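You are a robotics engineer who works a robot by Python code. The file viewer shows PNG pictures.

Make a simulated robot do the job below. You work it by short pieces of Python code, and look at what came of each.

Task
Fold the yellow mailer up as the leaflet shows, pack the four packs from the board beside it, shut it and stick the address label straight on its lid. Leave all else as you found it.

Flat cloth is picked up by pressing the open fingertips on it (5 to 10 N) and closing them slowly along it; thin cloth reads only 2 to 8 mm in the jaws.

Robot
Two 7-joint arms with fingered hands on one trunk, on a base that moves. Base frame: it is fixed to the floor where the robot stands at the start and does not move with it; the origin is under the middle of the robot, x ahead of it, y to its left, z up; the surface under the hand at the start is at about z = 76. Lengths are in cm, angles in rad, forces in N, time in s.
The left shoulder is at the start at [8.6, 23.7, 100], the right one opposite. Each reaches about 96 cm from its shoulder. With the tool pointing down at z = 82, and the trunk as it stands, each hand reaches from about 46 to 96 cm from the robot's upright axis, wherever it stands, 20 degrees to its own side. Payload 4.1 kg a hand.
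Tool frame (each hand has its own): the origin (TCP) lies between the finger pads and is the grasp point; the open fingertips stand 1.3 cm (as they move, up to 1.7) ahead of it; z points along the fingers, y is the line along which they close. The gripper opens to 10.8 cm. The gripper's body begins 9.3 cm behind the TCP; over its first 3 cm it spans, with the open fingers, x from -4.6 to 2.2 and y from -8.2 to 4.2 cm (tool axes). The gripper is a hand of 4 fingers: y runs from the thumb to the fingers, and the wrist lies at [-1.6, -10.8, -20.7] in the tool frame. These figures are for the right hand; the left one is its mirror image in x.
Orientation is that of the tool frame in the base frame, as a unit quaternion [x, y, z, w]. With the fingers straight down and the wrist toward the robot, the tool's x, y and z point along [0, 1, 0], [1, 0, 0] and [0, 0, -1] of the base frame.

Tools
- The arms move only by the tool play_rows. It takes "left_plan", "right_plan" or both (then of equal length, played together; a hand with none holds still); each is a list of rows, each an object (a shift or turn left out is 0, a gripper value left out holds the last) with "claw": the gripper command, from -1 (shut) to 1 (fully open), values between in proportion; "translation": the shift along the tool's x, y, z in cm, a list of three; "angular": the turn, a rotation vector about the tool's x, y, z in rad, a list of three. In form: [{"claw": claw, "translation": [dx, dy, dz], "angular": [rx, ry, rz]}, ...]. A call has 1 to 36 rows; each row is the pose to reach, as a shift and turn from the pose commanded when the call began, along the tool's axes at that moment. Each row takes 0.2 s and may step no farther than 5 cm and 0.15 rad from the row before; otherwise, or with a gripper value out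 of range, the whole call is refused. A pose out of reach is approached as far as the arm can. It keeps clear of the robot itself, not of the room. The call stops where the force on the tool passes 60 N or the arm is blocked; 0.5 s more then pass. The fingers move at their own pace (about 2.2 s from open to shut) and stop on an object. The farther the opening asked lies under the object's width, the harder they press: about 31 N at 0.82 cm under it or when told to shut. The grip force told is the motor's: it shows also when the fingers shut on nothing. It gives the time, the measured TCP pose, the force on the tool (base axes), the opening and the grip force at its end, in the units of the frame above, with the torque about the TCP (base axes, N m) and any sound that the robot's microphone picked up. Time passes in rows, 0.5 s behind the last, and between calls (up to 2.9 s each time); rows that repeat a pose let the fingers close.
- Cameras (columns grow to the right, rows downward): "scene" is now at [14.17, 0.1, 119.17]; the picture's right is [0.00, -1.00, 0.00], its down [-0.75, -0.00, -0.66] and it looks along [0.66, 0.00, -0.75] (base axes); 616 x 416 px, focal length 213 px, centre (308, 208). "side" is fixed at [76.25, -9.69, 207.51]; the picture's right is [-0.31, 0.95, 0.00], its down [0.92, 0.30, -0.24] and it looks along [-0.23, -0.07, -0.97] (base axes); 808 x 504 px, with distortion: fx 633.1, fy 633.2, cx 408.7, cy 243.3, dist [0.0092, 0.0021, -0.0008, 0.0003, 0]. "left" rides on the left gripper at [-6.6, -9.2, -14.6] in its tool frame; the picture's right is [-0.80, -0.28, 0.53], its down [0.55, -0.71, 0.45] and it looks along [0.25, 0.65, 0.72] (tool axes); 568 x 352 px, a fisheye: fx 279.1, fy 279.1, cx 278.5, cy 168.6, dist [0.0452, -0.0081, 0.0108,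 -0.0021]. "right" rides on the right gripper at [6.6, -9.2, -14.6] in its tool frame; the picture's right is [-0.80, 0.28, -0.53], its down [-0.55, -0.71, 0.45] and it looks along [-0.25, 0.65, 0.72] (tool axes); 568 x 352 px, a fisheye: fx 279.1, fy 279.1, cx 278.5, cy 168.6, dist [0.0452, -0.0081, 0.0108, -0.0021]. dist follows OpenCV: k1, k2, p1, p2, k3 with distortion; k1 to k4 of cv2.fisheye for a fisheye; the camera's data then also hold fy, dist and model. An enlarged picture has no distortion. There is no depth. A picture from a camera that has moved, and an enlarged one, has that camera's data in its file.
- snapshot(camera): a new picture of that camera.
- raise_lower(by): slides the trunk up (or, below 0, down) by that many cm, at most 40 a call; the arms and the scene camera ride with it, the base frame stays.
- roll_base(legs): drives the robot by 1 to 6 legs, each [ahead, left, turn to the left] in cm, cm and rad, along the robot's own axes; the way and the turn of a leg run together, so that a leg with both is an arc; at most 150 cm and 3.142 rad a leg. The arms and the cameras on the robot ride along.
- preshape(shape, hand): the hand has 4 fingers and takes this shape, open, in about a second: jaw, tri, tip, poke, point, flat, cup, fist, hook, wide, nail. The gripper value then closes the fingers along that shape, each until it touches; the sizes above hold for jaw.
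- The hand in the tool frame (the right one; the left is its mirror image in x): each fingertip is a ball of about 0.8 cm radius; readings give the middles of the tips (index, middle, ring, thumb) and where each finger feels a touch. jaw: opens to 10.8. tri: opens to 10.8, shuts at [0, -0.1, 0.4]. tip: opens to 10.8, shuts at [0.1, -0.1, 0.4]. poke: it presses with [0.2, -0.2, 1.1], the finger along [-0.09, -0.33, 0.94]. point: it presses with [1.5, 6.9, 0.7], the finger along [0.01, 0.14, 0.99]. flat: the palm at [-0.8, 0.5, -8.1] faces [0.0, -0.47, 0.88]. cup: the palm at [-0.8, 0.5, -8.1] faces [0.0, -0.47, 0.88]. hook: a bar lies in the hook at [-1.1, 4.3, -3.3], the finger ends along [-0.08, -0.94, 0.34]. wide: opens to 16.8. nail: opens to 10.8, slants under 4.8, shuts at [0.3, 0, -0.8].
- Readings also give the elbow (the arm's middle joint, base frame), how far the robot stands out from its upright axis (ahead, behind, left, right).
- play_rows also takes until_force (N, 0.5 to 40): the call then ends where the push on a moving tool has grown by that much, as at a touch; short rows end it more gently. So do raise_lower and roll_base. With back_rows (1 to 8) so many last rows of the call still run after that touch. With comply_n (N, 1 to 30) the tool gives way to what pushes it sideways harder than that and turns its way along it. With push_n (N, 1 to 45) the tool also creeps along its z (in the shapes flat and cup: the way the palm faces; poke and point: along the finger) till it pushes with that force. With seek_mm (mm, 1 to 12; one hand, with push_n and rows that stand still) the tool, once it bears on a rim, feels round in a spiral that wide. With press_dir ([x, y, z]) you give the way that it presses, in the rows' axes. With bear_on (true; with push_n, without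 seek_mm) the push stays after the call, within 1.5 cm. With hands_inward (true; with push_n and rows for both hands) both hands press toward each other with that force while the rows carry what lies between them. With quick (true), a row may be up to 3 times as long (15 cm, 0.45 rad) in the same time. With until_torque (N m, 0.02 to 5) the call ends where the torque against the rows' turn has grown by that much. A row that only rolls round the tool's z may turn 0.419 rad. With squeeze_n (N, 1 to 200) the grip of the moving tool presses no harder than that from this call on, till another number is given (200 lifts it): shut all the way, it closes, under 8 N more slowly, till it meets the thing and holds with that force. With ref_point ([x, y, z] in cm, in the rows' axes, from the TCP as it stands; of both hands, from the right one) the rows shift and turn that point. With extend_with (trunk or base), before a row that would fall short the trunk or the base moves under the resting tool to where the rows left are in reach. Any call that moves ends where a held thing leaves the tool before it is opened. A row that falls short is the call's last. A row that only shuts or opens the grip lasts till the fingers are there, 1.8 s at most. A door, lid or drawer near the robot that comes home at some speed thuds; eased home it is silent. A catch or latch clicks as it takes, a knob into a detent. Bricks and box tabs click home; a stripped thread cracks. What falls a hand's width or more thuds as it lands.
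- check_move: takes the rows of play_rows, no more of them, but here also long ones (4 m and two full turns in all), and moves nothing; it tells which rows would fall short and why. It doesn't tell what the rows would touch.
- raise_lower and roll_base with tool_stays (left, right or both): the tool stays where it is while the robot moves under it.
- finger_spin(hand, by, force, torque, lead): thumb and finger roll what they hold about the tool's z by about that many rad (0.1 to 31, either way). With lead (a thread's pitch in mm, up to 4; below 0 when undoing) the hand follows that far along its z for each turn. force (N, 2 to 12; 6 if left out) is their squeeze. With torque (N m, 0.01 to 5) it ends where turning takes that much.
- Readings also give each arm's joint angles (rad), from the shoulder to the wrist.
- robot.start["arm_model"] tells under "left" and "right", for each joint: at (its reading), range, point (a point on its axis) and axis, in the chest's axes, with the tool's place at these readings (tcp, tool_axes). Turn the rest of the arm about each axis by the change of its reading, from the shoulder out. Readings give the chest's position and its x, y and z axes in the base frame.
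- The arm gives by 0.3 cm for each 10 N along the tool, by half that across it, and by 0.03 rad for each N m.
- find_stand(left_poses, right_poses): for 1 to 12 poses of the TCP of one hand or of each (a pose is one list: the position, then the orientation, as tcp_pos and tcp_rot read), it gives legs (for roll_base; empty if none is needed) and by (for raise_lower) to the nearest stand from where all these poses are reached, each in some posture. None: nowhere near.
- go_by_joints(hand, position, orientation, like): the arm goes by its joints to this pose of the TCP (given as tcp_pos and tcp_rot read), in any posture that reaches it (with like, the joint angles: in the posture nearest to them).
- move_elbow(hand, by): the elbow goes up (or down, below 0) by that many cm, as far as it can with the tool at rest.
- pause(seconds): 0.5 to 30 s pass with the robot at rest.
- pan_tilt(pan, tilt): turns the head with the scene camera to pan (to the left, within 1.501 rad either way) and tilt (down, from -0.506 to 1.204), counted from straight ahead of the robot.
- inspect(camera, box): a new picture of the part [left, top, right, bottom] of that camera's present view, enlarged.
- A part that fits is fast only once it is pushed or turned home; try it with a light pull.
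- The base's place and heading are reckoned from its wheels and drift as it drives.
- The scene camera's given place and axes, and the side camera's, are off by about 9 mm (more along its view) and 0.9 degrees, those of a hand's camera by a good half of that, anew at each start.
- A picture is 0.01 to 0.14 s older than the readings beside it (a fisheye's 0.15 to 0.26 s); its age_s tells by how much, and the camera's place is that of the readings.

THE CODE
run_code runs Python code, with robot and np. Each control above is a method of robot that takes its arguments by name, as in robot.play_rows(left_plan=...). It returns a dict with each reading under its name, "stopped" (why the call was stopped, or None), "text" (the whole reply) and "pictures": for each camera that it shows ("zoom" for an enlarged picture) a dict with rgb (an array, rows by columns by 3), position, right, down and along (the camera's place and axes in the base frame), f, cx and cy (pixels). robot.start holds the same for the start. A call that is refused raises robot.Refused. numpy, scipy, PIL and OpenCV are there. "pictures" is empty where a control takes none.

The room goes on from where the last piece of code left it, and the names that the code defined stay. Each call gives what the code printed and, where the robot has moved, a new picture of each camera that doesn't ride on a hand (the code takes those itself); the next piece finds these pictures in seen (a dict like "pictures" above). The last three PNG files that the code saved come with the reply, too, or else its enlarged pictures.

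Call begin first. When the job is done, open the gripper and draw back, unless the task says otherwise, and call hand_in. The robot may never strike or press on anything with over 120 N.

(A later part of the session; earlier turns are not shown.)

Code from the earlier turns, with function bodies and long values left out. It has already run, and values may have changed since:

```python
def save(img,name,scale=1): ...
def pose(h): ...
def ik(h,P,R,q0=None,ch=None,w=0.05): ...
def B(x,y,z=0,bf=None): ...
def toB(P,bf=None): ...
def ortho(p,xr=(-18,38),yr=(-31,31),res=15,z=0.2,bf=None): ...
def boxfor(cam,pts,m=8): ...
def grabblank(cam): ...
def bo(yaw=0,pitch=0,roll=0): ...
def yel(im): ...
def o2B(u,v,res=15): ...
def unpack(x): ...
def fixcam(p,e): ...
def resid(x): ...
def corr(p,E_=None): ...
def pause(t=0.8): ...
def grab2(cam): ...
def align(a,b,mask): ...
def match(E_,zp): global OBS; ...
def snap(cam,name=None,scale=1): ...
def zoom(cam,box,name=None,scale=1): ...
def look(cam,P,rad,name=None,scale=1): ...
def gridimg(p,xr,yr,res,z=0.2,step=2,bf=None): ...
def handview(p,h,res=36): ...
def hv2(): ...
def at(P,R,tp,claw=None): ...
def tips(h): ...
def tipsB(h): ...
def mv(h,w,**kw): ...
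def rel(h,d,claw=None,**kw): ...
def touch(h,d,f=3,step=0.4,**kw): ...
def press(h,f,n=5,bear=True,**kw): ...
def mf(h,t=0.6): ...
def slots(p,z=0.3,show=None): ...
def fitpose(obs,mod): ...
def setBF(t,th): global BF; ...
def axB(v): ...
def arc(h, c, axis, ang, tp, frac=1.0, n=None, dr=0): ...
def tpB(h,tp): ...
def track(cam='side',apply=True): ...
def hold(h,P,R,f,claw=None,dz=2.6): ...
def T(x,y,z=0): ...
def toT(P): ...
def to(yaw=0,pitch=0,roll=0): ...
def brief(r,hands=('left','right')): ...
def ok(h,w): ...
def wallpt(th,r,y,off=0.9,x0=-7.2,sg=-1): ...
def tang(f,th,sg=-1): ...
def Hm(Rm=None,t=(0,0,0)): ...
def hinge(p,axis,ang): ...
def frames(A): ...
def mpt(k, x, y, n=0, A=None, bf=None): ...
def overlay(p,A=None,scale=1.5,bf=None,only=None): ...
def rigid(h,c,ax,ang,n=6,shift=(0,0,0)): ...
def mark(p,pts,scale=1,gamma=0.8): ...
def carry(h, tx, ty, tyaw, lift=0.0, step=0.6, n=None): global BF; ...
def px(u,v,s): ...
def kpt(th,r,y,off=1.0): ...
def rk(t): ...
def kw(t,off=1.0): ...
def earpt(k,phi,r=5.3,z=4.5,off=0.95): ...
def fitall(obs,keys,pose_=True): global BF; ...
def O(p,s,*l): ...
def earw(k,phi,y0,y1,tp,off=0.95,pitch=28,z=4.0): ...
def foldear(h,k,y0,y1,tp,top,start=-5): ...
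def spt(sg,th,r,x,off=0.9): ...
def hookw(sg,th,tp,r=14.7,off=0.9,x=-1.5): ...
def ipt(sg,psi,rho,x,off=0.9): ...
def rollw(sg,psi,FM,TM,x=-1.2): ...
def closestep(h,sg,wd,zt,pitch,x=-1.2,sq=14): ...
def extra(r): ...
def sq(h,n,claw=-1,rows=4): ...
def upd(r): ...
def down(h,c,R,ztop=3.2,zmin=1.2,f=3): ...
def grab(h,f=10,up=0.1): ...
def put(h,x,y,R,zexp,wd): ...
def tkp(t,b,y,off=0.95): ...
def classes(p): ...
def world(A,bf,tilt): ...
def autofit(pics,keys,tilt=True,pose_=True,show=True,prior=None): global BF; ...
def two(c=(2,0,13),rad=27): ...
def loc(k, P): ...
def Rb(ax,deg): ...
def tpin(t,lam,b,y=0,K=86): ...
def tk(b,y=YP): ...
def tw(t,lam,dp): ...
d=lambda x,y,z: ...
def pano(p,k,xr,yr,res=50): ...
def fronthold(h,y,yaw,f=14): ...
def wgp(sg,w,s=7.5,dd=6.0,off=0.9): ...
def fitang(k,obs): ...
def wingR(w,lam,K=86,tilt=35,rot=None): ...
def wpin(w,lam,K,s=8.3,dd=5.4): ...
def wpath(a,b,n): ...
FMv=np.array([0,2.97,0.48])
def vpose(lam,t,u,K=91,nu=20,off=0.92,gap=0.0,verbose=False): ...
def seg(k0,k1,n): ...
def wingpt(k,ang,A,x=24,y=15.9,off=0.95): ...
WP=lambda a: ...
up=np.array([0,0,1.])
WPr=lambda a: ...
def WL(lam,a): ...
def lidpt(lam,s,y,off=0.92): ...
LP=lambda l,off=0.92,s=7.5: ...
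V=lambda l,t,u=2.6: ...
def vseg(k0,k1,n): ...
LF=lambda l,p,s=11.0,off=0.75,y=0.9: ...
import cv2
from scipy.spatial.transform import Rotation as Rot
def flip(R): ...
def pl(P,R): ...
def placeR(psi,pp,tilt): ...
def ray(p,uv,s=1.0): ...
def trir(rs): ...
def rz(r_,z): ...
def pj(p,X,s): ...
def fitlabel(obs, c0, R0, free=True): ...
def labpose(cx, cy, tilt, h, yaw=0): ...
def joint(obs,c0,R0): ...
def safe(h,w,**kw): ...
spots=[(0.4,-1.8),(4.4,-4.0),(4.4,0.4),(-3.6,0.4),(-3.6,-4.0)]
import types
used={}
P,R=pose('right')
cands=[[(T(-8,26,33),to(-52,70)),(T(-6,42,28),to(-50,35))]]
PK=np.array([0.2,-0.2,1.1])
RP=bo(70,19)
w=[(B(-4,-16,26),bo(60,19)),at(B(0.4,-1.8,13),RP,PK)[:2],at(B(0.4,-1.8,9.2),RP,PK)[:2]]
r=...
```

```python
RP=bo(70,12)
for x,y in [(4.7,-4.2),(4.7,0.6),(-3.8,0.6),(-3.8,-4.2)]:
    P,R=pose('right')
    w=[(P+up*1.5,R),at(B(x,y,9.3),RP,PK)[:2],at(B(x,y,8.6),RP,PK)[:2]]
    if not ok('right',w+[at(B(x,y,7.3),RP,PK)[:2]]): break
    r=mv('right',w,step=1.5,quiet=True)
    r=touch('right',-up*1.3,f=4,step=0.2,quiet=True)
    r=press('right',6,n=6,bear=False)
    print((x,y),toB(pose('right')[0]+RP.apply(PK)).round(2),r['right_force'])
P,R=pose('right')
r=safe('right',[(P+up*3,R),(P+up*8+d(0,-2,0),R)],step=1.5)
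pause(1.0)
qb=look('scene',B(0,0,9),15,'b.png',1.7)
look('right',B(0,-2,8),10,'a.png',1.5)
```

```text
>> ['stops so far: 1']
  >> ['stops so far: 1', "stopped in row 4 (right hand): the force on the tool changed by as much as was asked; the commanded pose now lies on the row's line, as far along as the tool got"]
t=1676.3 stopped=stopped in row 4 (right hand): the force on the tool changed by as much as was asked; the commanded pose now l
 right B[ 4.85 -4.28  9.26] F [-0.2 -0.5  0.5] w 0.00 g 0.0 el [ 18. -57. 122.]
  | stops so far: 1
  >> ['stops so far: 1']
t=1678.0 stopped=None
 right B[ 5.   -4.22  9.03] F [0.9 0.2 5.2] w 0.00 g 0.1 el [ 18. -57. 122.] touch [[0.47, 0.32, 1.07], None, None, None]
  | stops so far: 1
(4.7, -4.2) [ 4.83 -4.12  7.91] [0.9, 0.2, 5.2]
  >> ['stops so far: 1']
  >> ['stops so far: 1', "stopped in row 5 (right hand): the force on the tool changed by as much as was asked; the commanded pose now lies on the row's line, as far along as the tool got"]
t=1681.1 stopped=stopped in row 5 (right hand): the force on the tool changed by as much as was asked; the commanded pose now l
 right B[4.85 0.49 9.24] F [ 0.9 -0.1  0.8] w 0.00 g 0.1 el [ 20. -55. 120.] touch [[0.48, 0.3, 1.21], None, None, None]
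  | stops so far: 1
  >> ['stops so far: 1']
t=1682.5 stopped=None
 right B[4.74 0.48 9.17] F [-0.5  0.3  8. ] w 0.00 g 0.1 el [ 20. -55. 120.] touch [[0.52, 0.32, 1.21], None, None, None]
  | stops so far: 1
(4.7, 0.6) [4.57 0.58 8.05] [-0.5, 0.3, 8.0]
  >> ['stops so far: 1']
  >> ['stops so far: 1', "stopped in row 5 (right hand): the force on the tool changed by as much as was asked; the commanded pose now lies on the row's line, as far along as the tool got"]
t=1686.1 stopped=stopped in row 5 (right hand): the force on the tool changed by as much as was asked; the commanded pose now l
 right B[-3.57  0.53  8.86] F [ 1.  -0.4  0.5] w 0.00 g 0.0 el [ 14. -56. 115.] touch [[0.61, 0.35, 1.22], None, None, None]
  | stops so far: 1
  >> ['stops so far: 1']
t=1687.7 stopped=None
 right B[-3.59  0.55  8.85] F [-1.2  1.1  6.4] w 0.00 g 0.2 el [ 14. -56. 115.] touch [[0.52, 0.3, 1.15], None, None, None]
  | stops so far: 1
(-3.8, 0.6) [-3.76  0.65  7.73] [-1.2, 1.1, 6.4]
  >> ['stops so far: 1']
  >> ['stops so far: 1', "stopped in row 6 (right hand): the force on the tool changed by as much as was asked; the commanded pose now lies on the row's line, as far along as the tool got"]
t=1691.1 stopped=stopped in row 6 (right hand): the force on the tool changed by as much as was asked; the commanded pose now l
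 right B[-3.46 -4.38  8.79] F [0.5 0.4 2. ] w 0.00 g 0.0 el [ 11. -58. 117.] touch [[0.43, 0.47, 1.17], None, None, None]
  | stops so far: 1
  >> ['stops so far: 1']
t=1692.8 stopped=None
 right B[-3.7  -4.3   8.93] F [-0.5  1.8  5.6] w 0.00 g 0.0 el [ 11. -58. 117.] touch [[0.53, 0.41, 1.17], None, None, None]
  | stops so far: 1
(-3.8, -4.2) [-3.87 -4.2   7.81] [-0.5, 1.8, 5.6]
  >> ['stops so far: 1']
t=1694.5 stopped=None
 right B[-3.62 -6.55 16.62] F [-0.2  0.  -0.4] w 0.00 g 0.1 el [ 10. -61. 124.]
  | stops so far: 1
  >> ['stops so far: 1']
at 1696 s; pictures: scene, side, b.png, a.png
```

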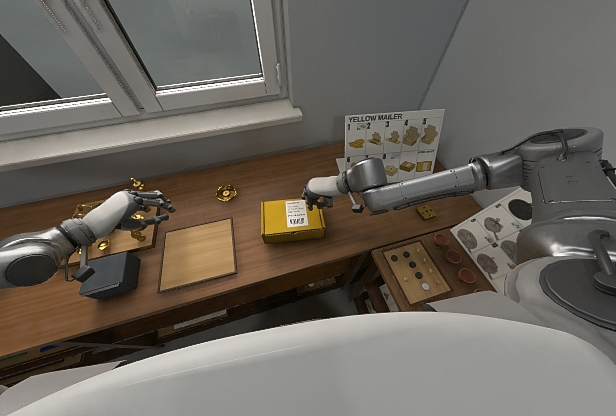

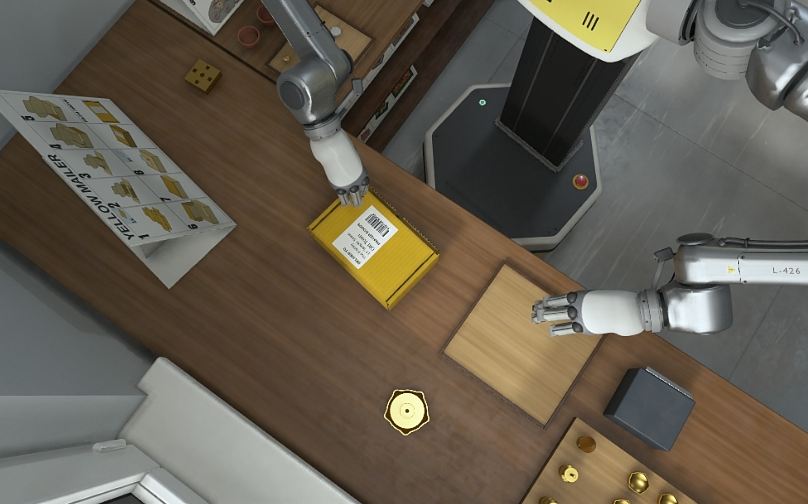

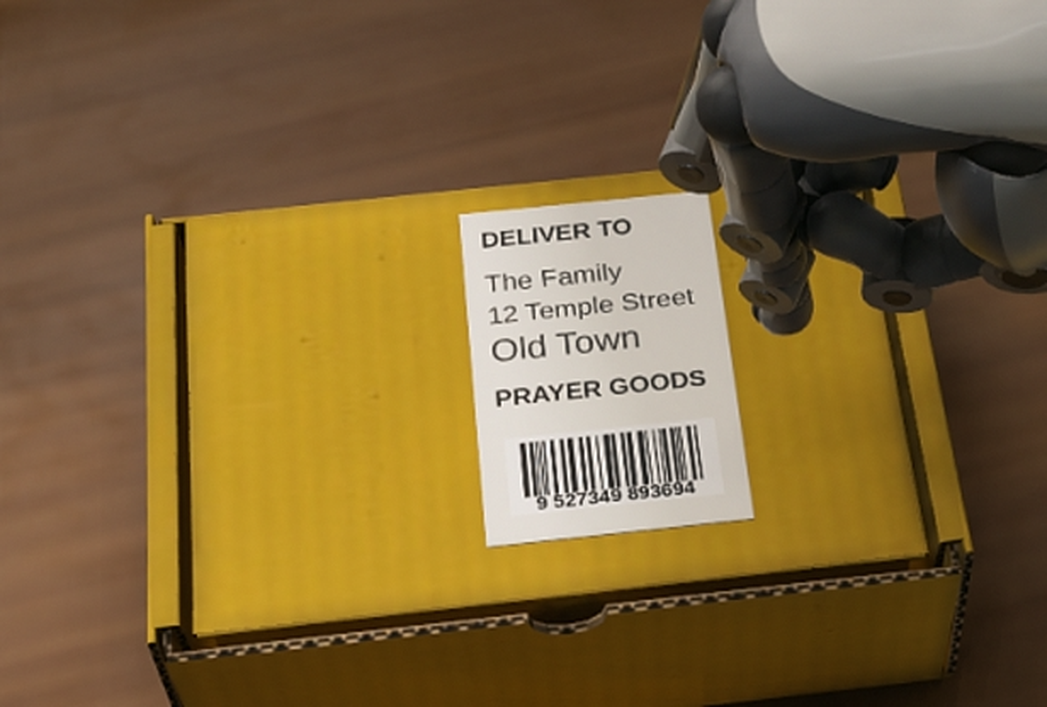

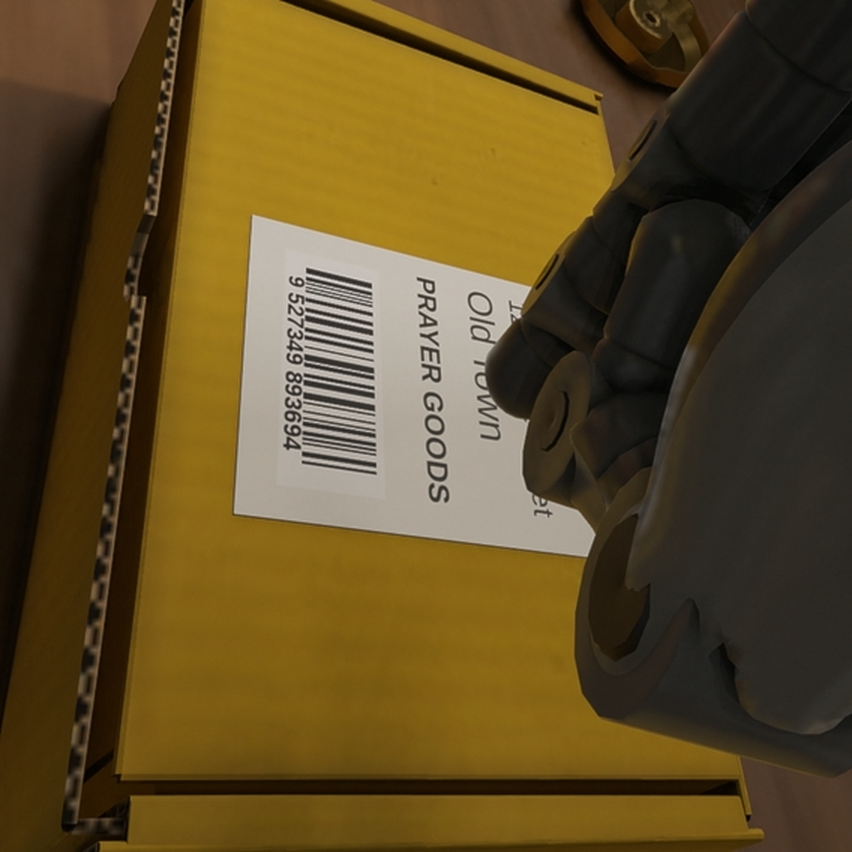

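```python
def labcheck(name):
    p=look('side',B(0,0,8),19,name,1.4)
    g=cv2.cvtColor(np.ascontiguousarray(p['rgb']),cv2.COLOR_RGB2HSV)
    return p
pz0=look('scene',B(0,0,9),15)
w=[at(B(4.0,-1.8,10),RP,PK)[:2],at(B(4.0,-1.8,8.7),RP,PK)[:2]]
r=safe('right',w,step=1.5,quiet=True)
r=touch('right',-up*1.3,f=3,step=0.2,quiet=True)
P,R=pose('right')
r=mv('right',[(P,R),(P+d(-0.8,0,-0.02),R)],step=0.2,push_n=4,hold=1)
P,R=pose('right')
r=safe('right',[(P+up*3,R),(P+up*9+d(-3,-8,0),R)],step=1.5,quiet=True)
pause(0.6)
pz1=look('scene',B(0,0,9),15,'b.png',1.7)
```

```text
>> ['stops so far: 1']
  >> ['stops so far: 1', "stopped in row 6 (right hand): the force on the tool changed by as much as was asked; the commanded pose now lies on the row's line, as far along as the tool got"]
t=1699.5 stopped=stopped in row 6 (right hand): the force on the tool changed by as much as was asked; the commanded pose now l
 right B[ 4.18 -1.93  9.04] F [-0.3  0.4  1. ] w 0.00 g 0.0 el [ 18. -56. 120.] touch [[0.55, 0.43, 1.19], None, None, None]
  | stops so far: 1
  >> ['stops so far: 1']
t=1701.4 stopped=None
 right B[ 3.58 -1.92  9.04] F [ 1.5 -1.4  5.9] w 0.00 g 0.0 el [ 18. -56. 120.] touch [[0.52, 0.36, 1.24], None, None, None]
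  | stops so far: 1
  >> ['stops so far: 1']
  >> ['stops so far: 1']
at 1704 s; pictures: scene, side, b.png
```

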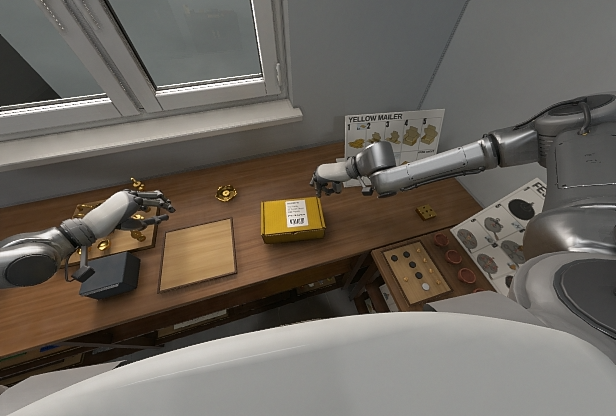

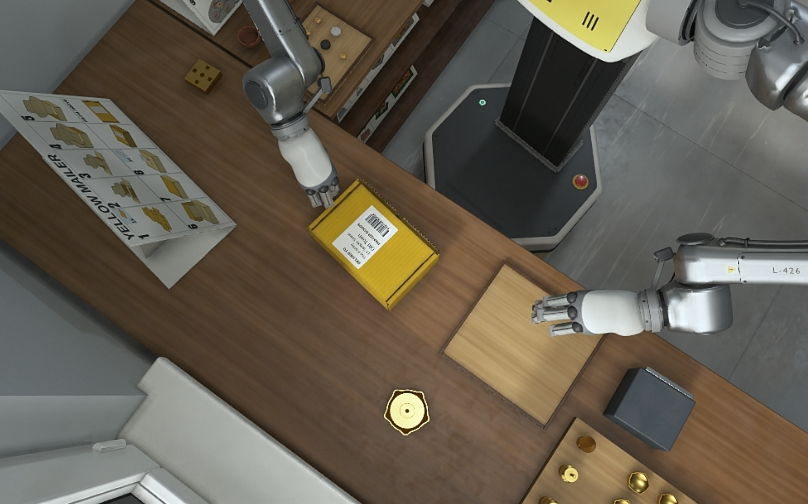

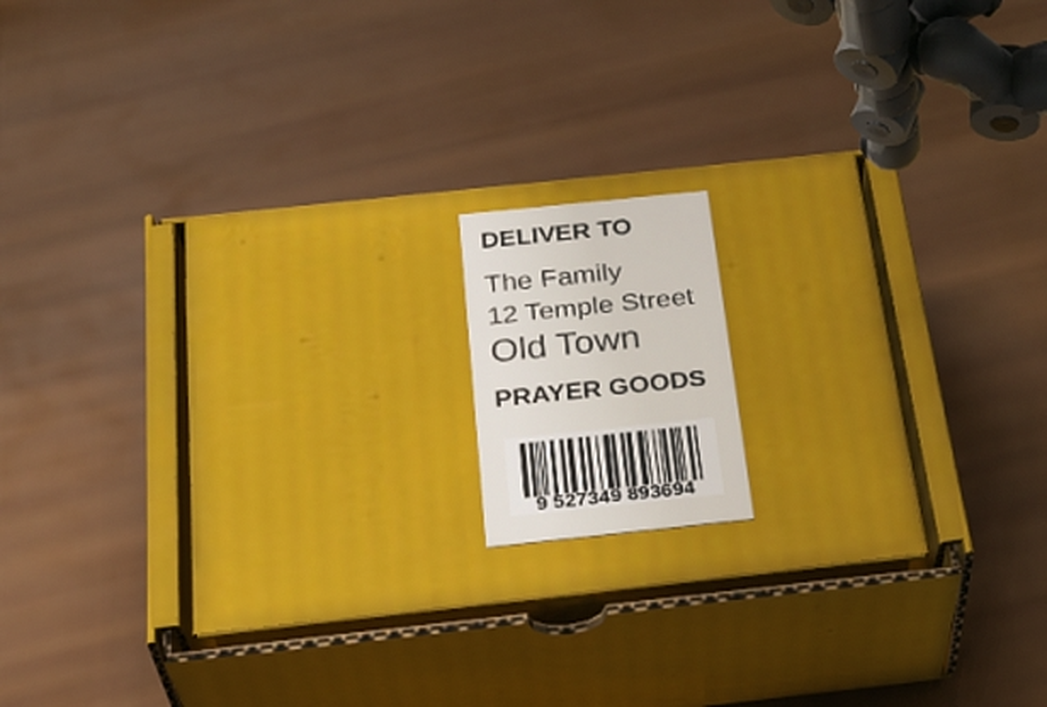

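```python
w=[at(B(1.0,-1.8,11),RP,PK)[:2],at(B(1.0,-1.8,8.6),RP,PK)[:2]]
r=safe('right',w,step=1.5,quiet=True)
r=touch('right',-up*1.3,f=3,step=0.2,quiet=True)
r=mv('right',[pose('right')],hold=10,push_n=13,press_dir=[float(v) for v in pose('right')[1].inv().apply([0,0,-1])])
P,R=pose('right')
r=safe('right',[(P+up*0.8,R)],step=0.3,quiet=True)
r=touch('right',-up*1.3,f=2,step=0.2,quiet=True)
P,R=pose('right')
r=mv('right',[(P,R),(P+d(-1.8,0,-0.04),R)],step=0.25,push_n=3,hold=1,press_dir=[float(v) for v in R.inv().apply([0,0,-1])])
P,R=pose('right')
r=safe('right',[(P+up*3,R),(P+up*12+d(-4,-14,0),R)],step=1.8,quiet=True)
pause(0.6)
pz1=look('scene',B(0,0,9),15,'b.png',1.7)
```

```text
>> ['stops so far: 1']
  >> ['stops so far: 1', "stopped in row 6 (right hand): the force on the tool changed by as much as was asked; the commanded pose now lies on the row's line, as far along as the tool got"]
t=1708.3 stopped=stopped in row 6 (right hand): the force on the tool changed by as much as was asked; the commanded pose now l
 right B[ 1.18 -1.99  8.96] F [ 0.9 -0.9  0.2] w 0.00 g 0.1 el [ 16. -57. 118.] touch [[0.54, 0.37, 1.23], None, None, None]
  | stops so far: 1
  >> ['stops so far: 1']
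t=1711.0 stopped=None
 right B[ 1.2  -1.98  8.94] F [-3.1 -2.2 13. ] w 0.00 g 0.1 el [ 16. -56. 118.] touch [[0.59, 0.35, 1.21], None, None, None]
  | stops so far: 1
  >> ['stops so far: 1']
  >> ['stops so far: 1', "stopped in row 3 (right hand): the force on the tool changed by as much as was asked; the commanded pose now lies on the row's line, as far along as the tool got"]
t=1713.0 stopped=stopped in row 3 (right hand): the force on the tool changed by as much as was asked; the commanded pose now l
 right B[ 1.32 -1.7   9.02] F [0.5 0.3 0.1] w 0.00 g 0.1 el [ 16. -57. 118.]
  | stops so far: 1
  >> ['stops so far: 1']
t=1715.5 stopped=None
 right B[-0.59 -1.77  8.96] F [0.9 0.7 3. ] w 0.00 g 0.0 el [ 14. -57. 117.] touch [[0.44, 0.23, 1.08], None, None, None]
  | stops so far: 1
  >> ['stops so far: 1']
  >> ['stops so far: 1']
at 1719 s; pictures: scene, side, b.png
```

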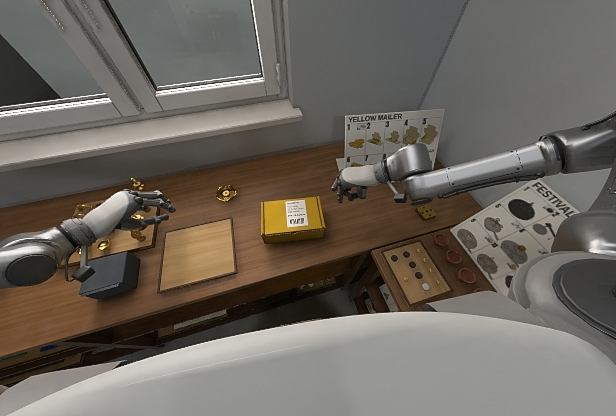

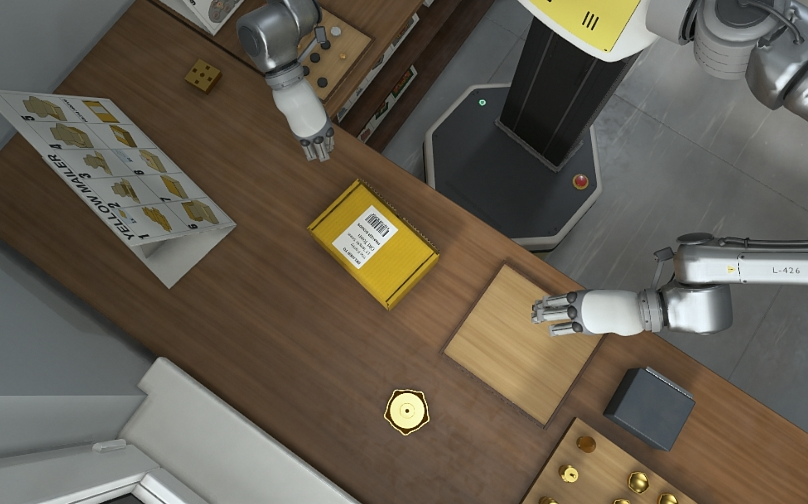

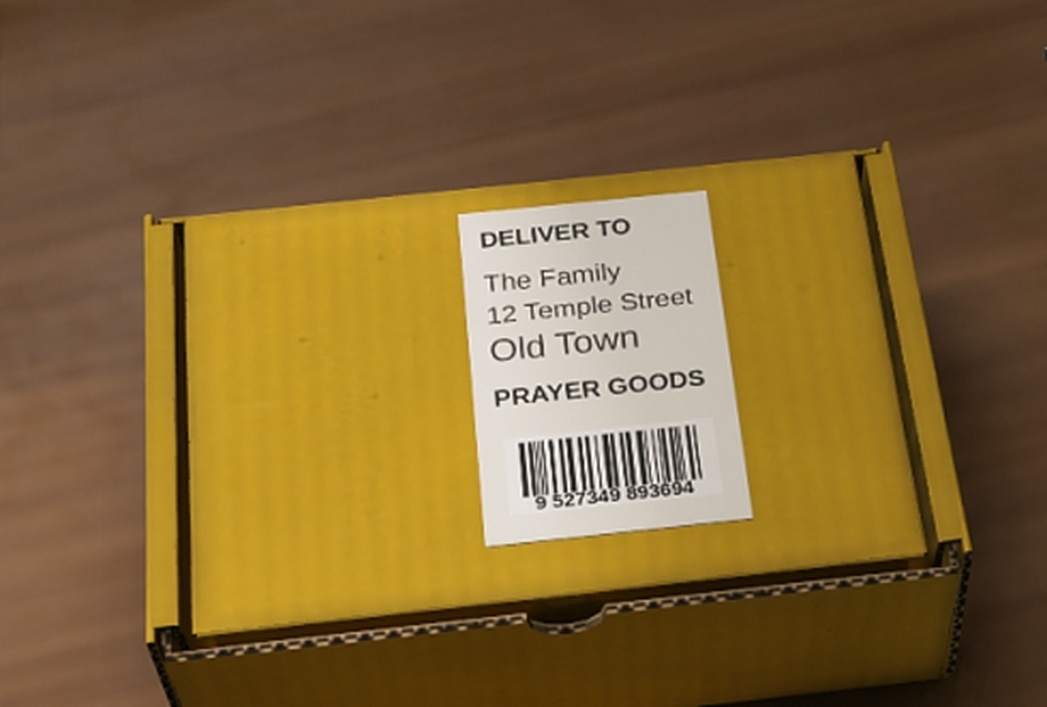

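```python
P,R=pose('right')
r=safe('right',[(B(-9,-22,30),bo(70,15))],step=2.5,quiet=True)
r=robot.preshape(shape='jaw',hand='right'); upd(r)
r=robot.preshape(shape='jaw',hand='left'); upd(r)
r=robot.pause(seconds=15); upd(r); print(r['left_width'],r['right_width'],r['left_mean force'],r['right_mean force'])
s0=robot.start['pictures']['side']['rgb']; s1=robot.snapshot(camera='side')['pictures']['side']['rgb']
save(np.vstack([s0,s1]),'a.png',1.3)
p=look('scene',B(0,0,8),17,'b.png',1.7)
look('right',B(0,0,6),14,'c.png',1.5)
```

```text
>> ['stops so far: 1']
  >> ['stops so far: 1']
  >> ['stops so far: 1']
  >> ['stops so far: 1']
10.45 10.59 [0.01, 0.0, -0.04] [-0.05, 0.01, 0.0]
at 1737 s; pictures: scene, side, a.png, b.png, c.png
```

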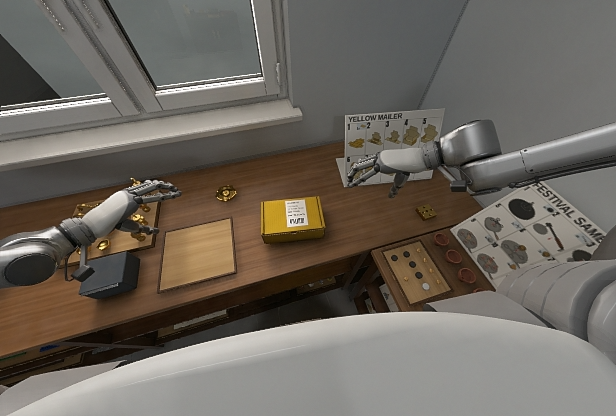

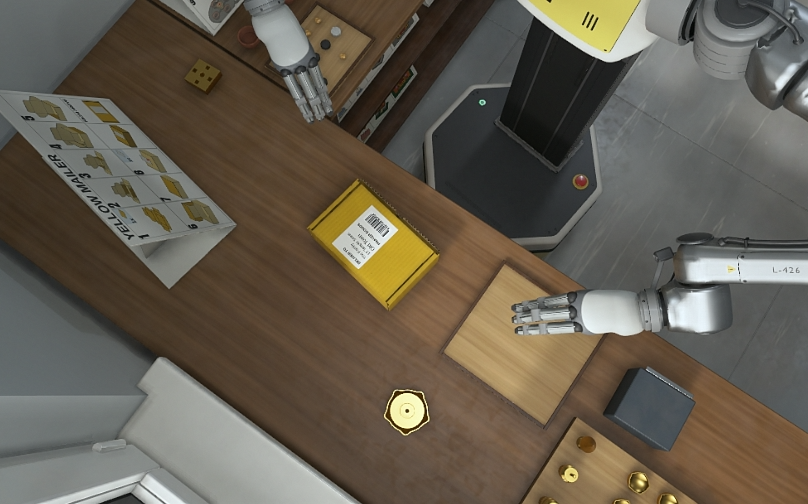

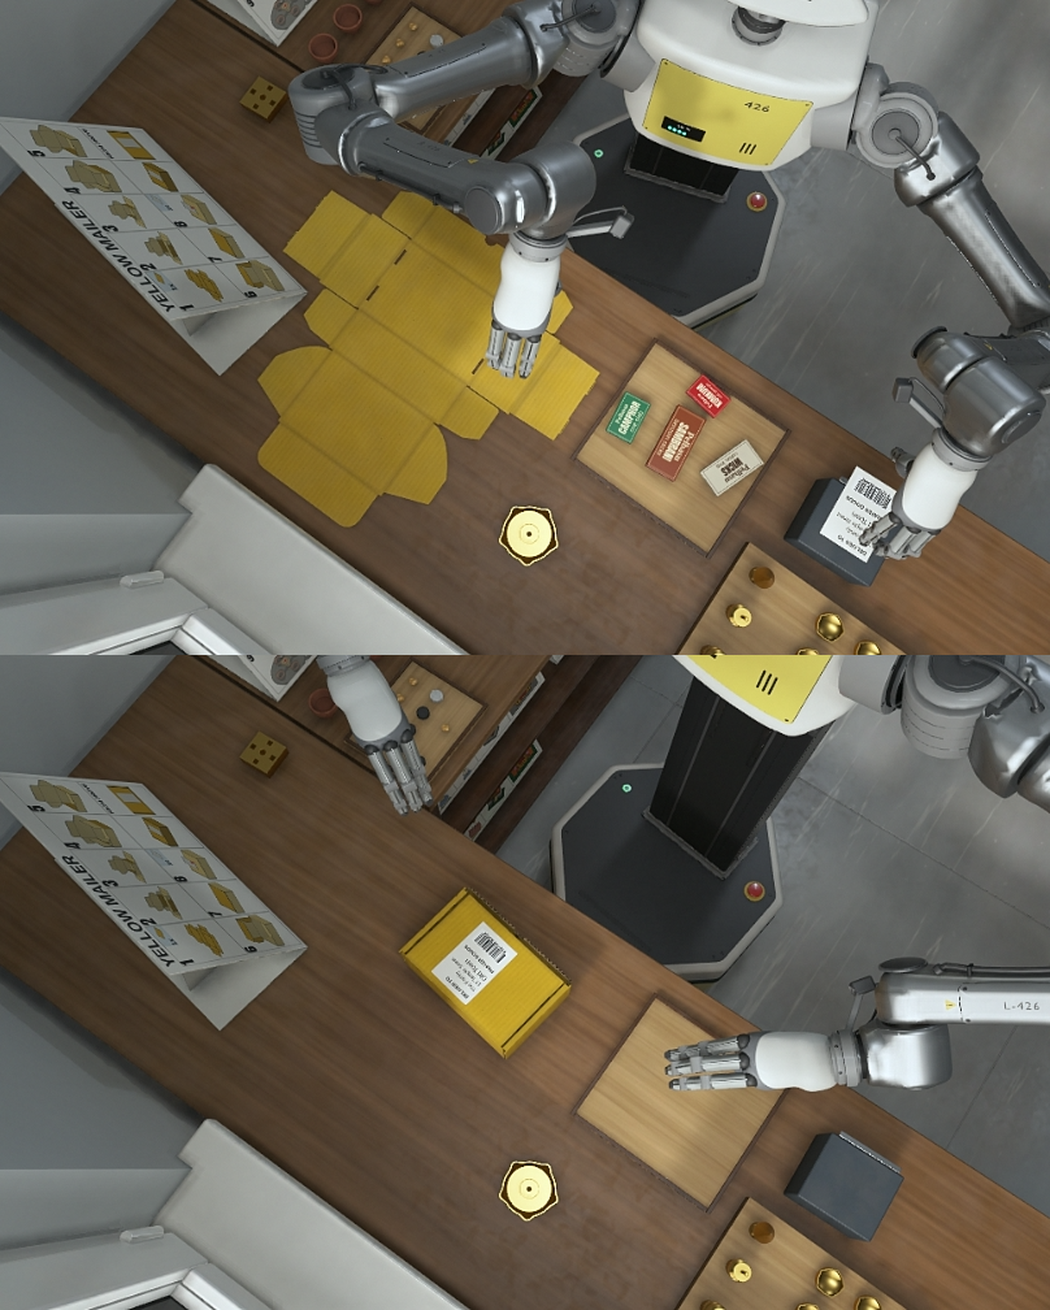

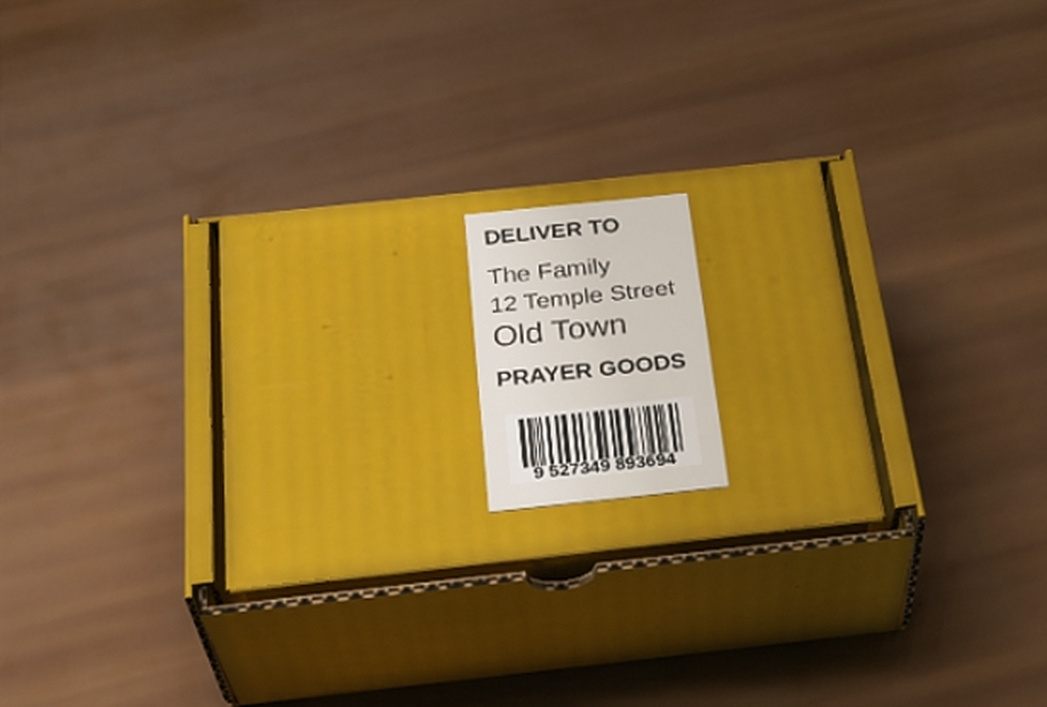

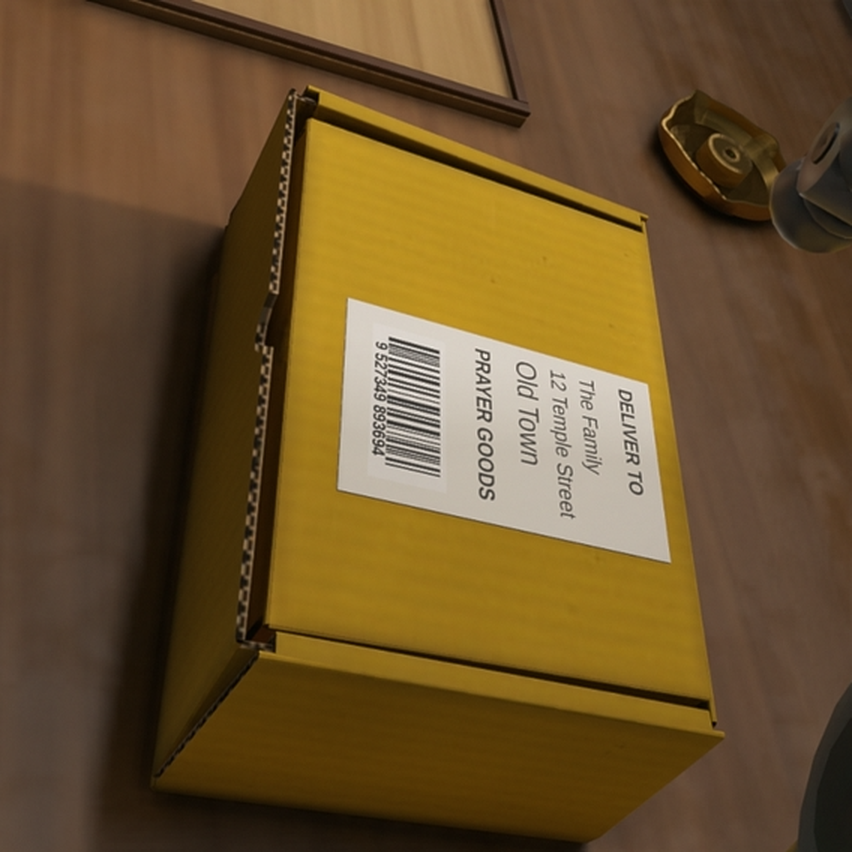

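Request:
hand_in()

```text
Handed in.
```

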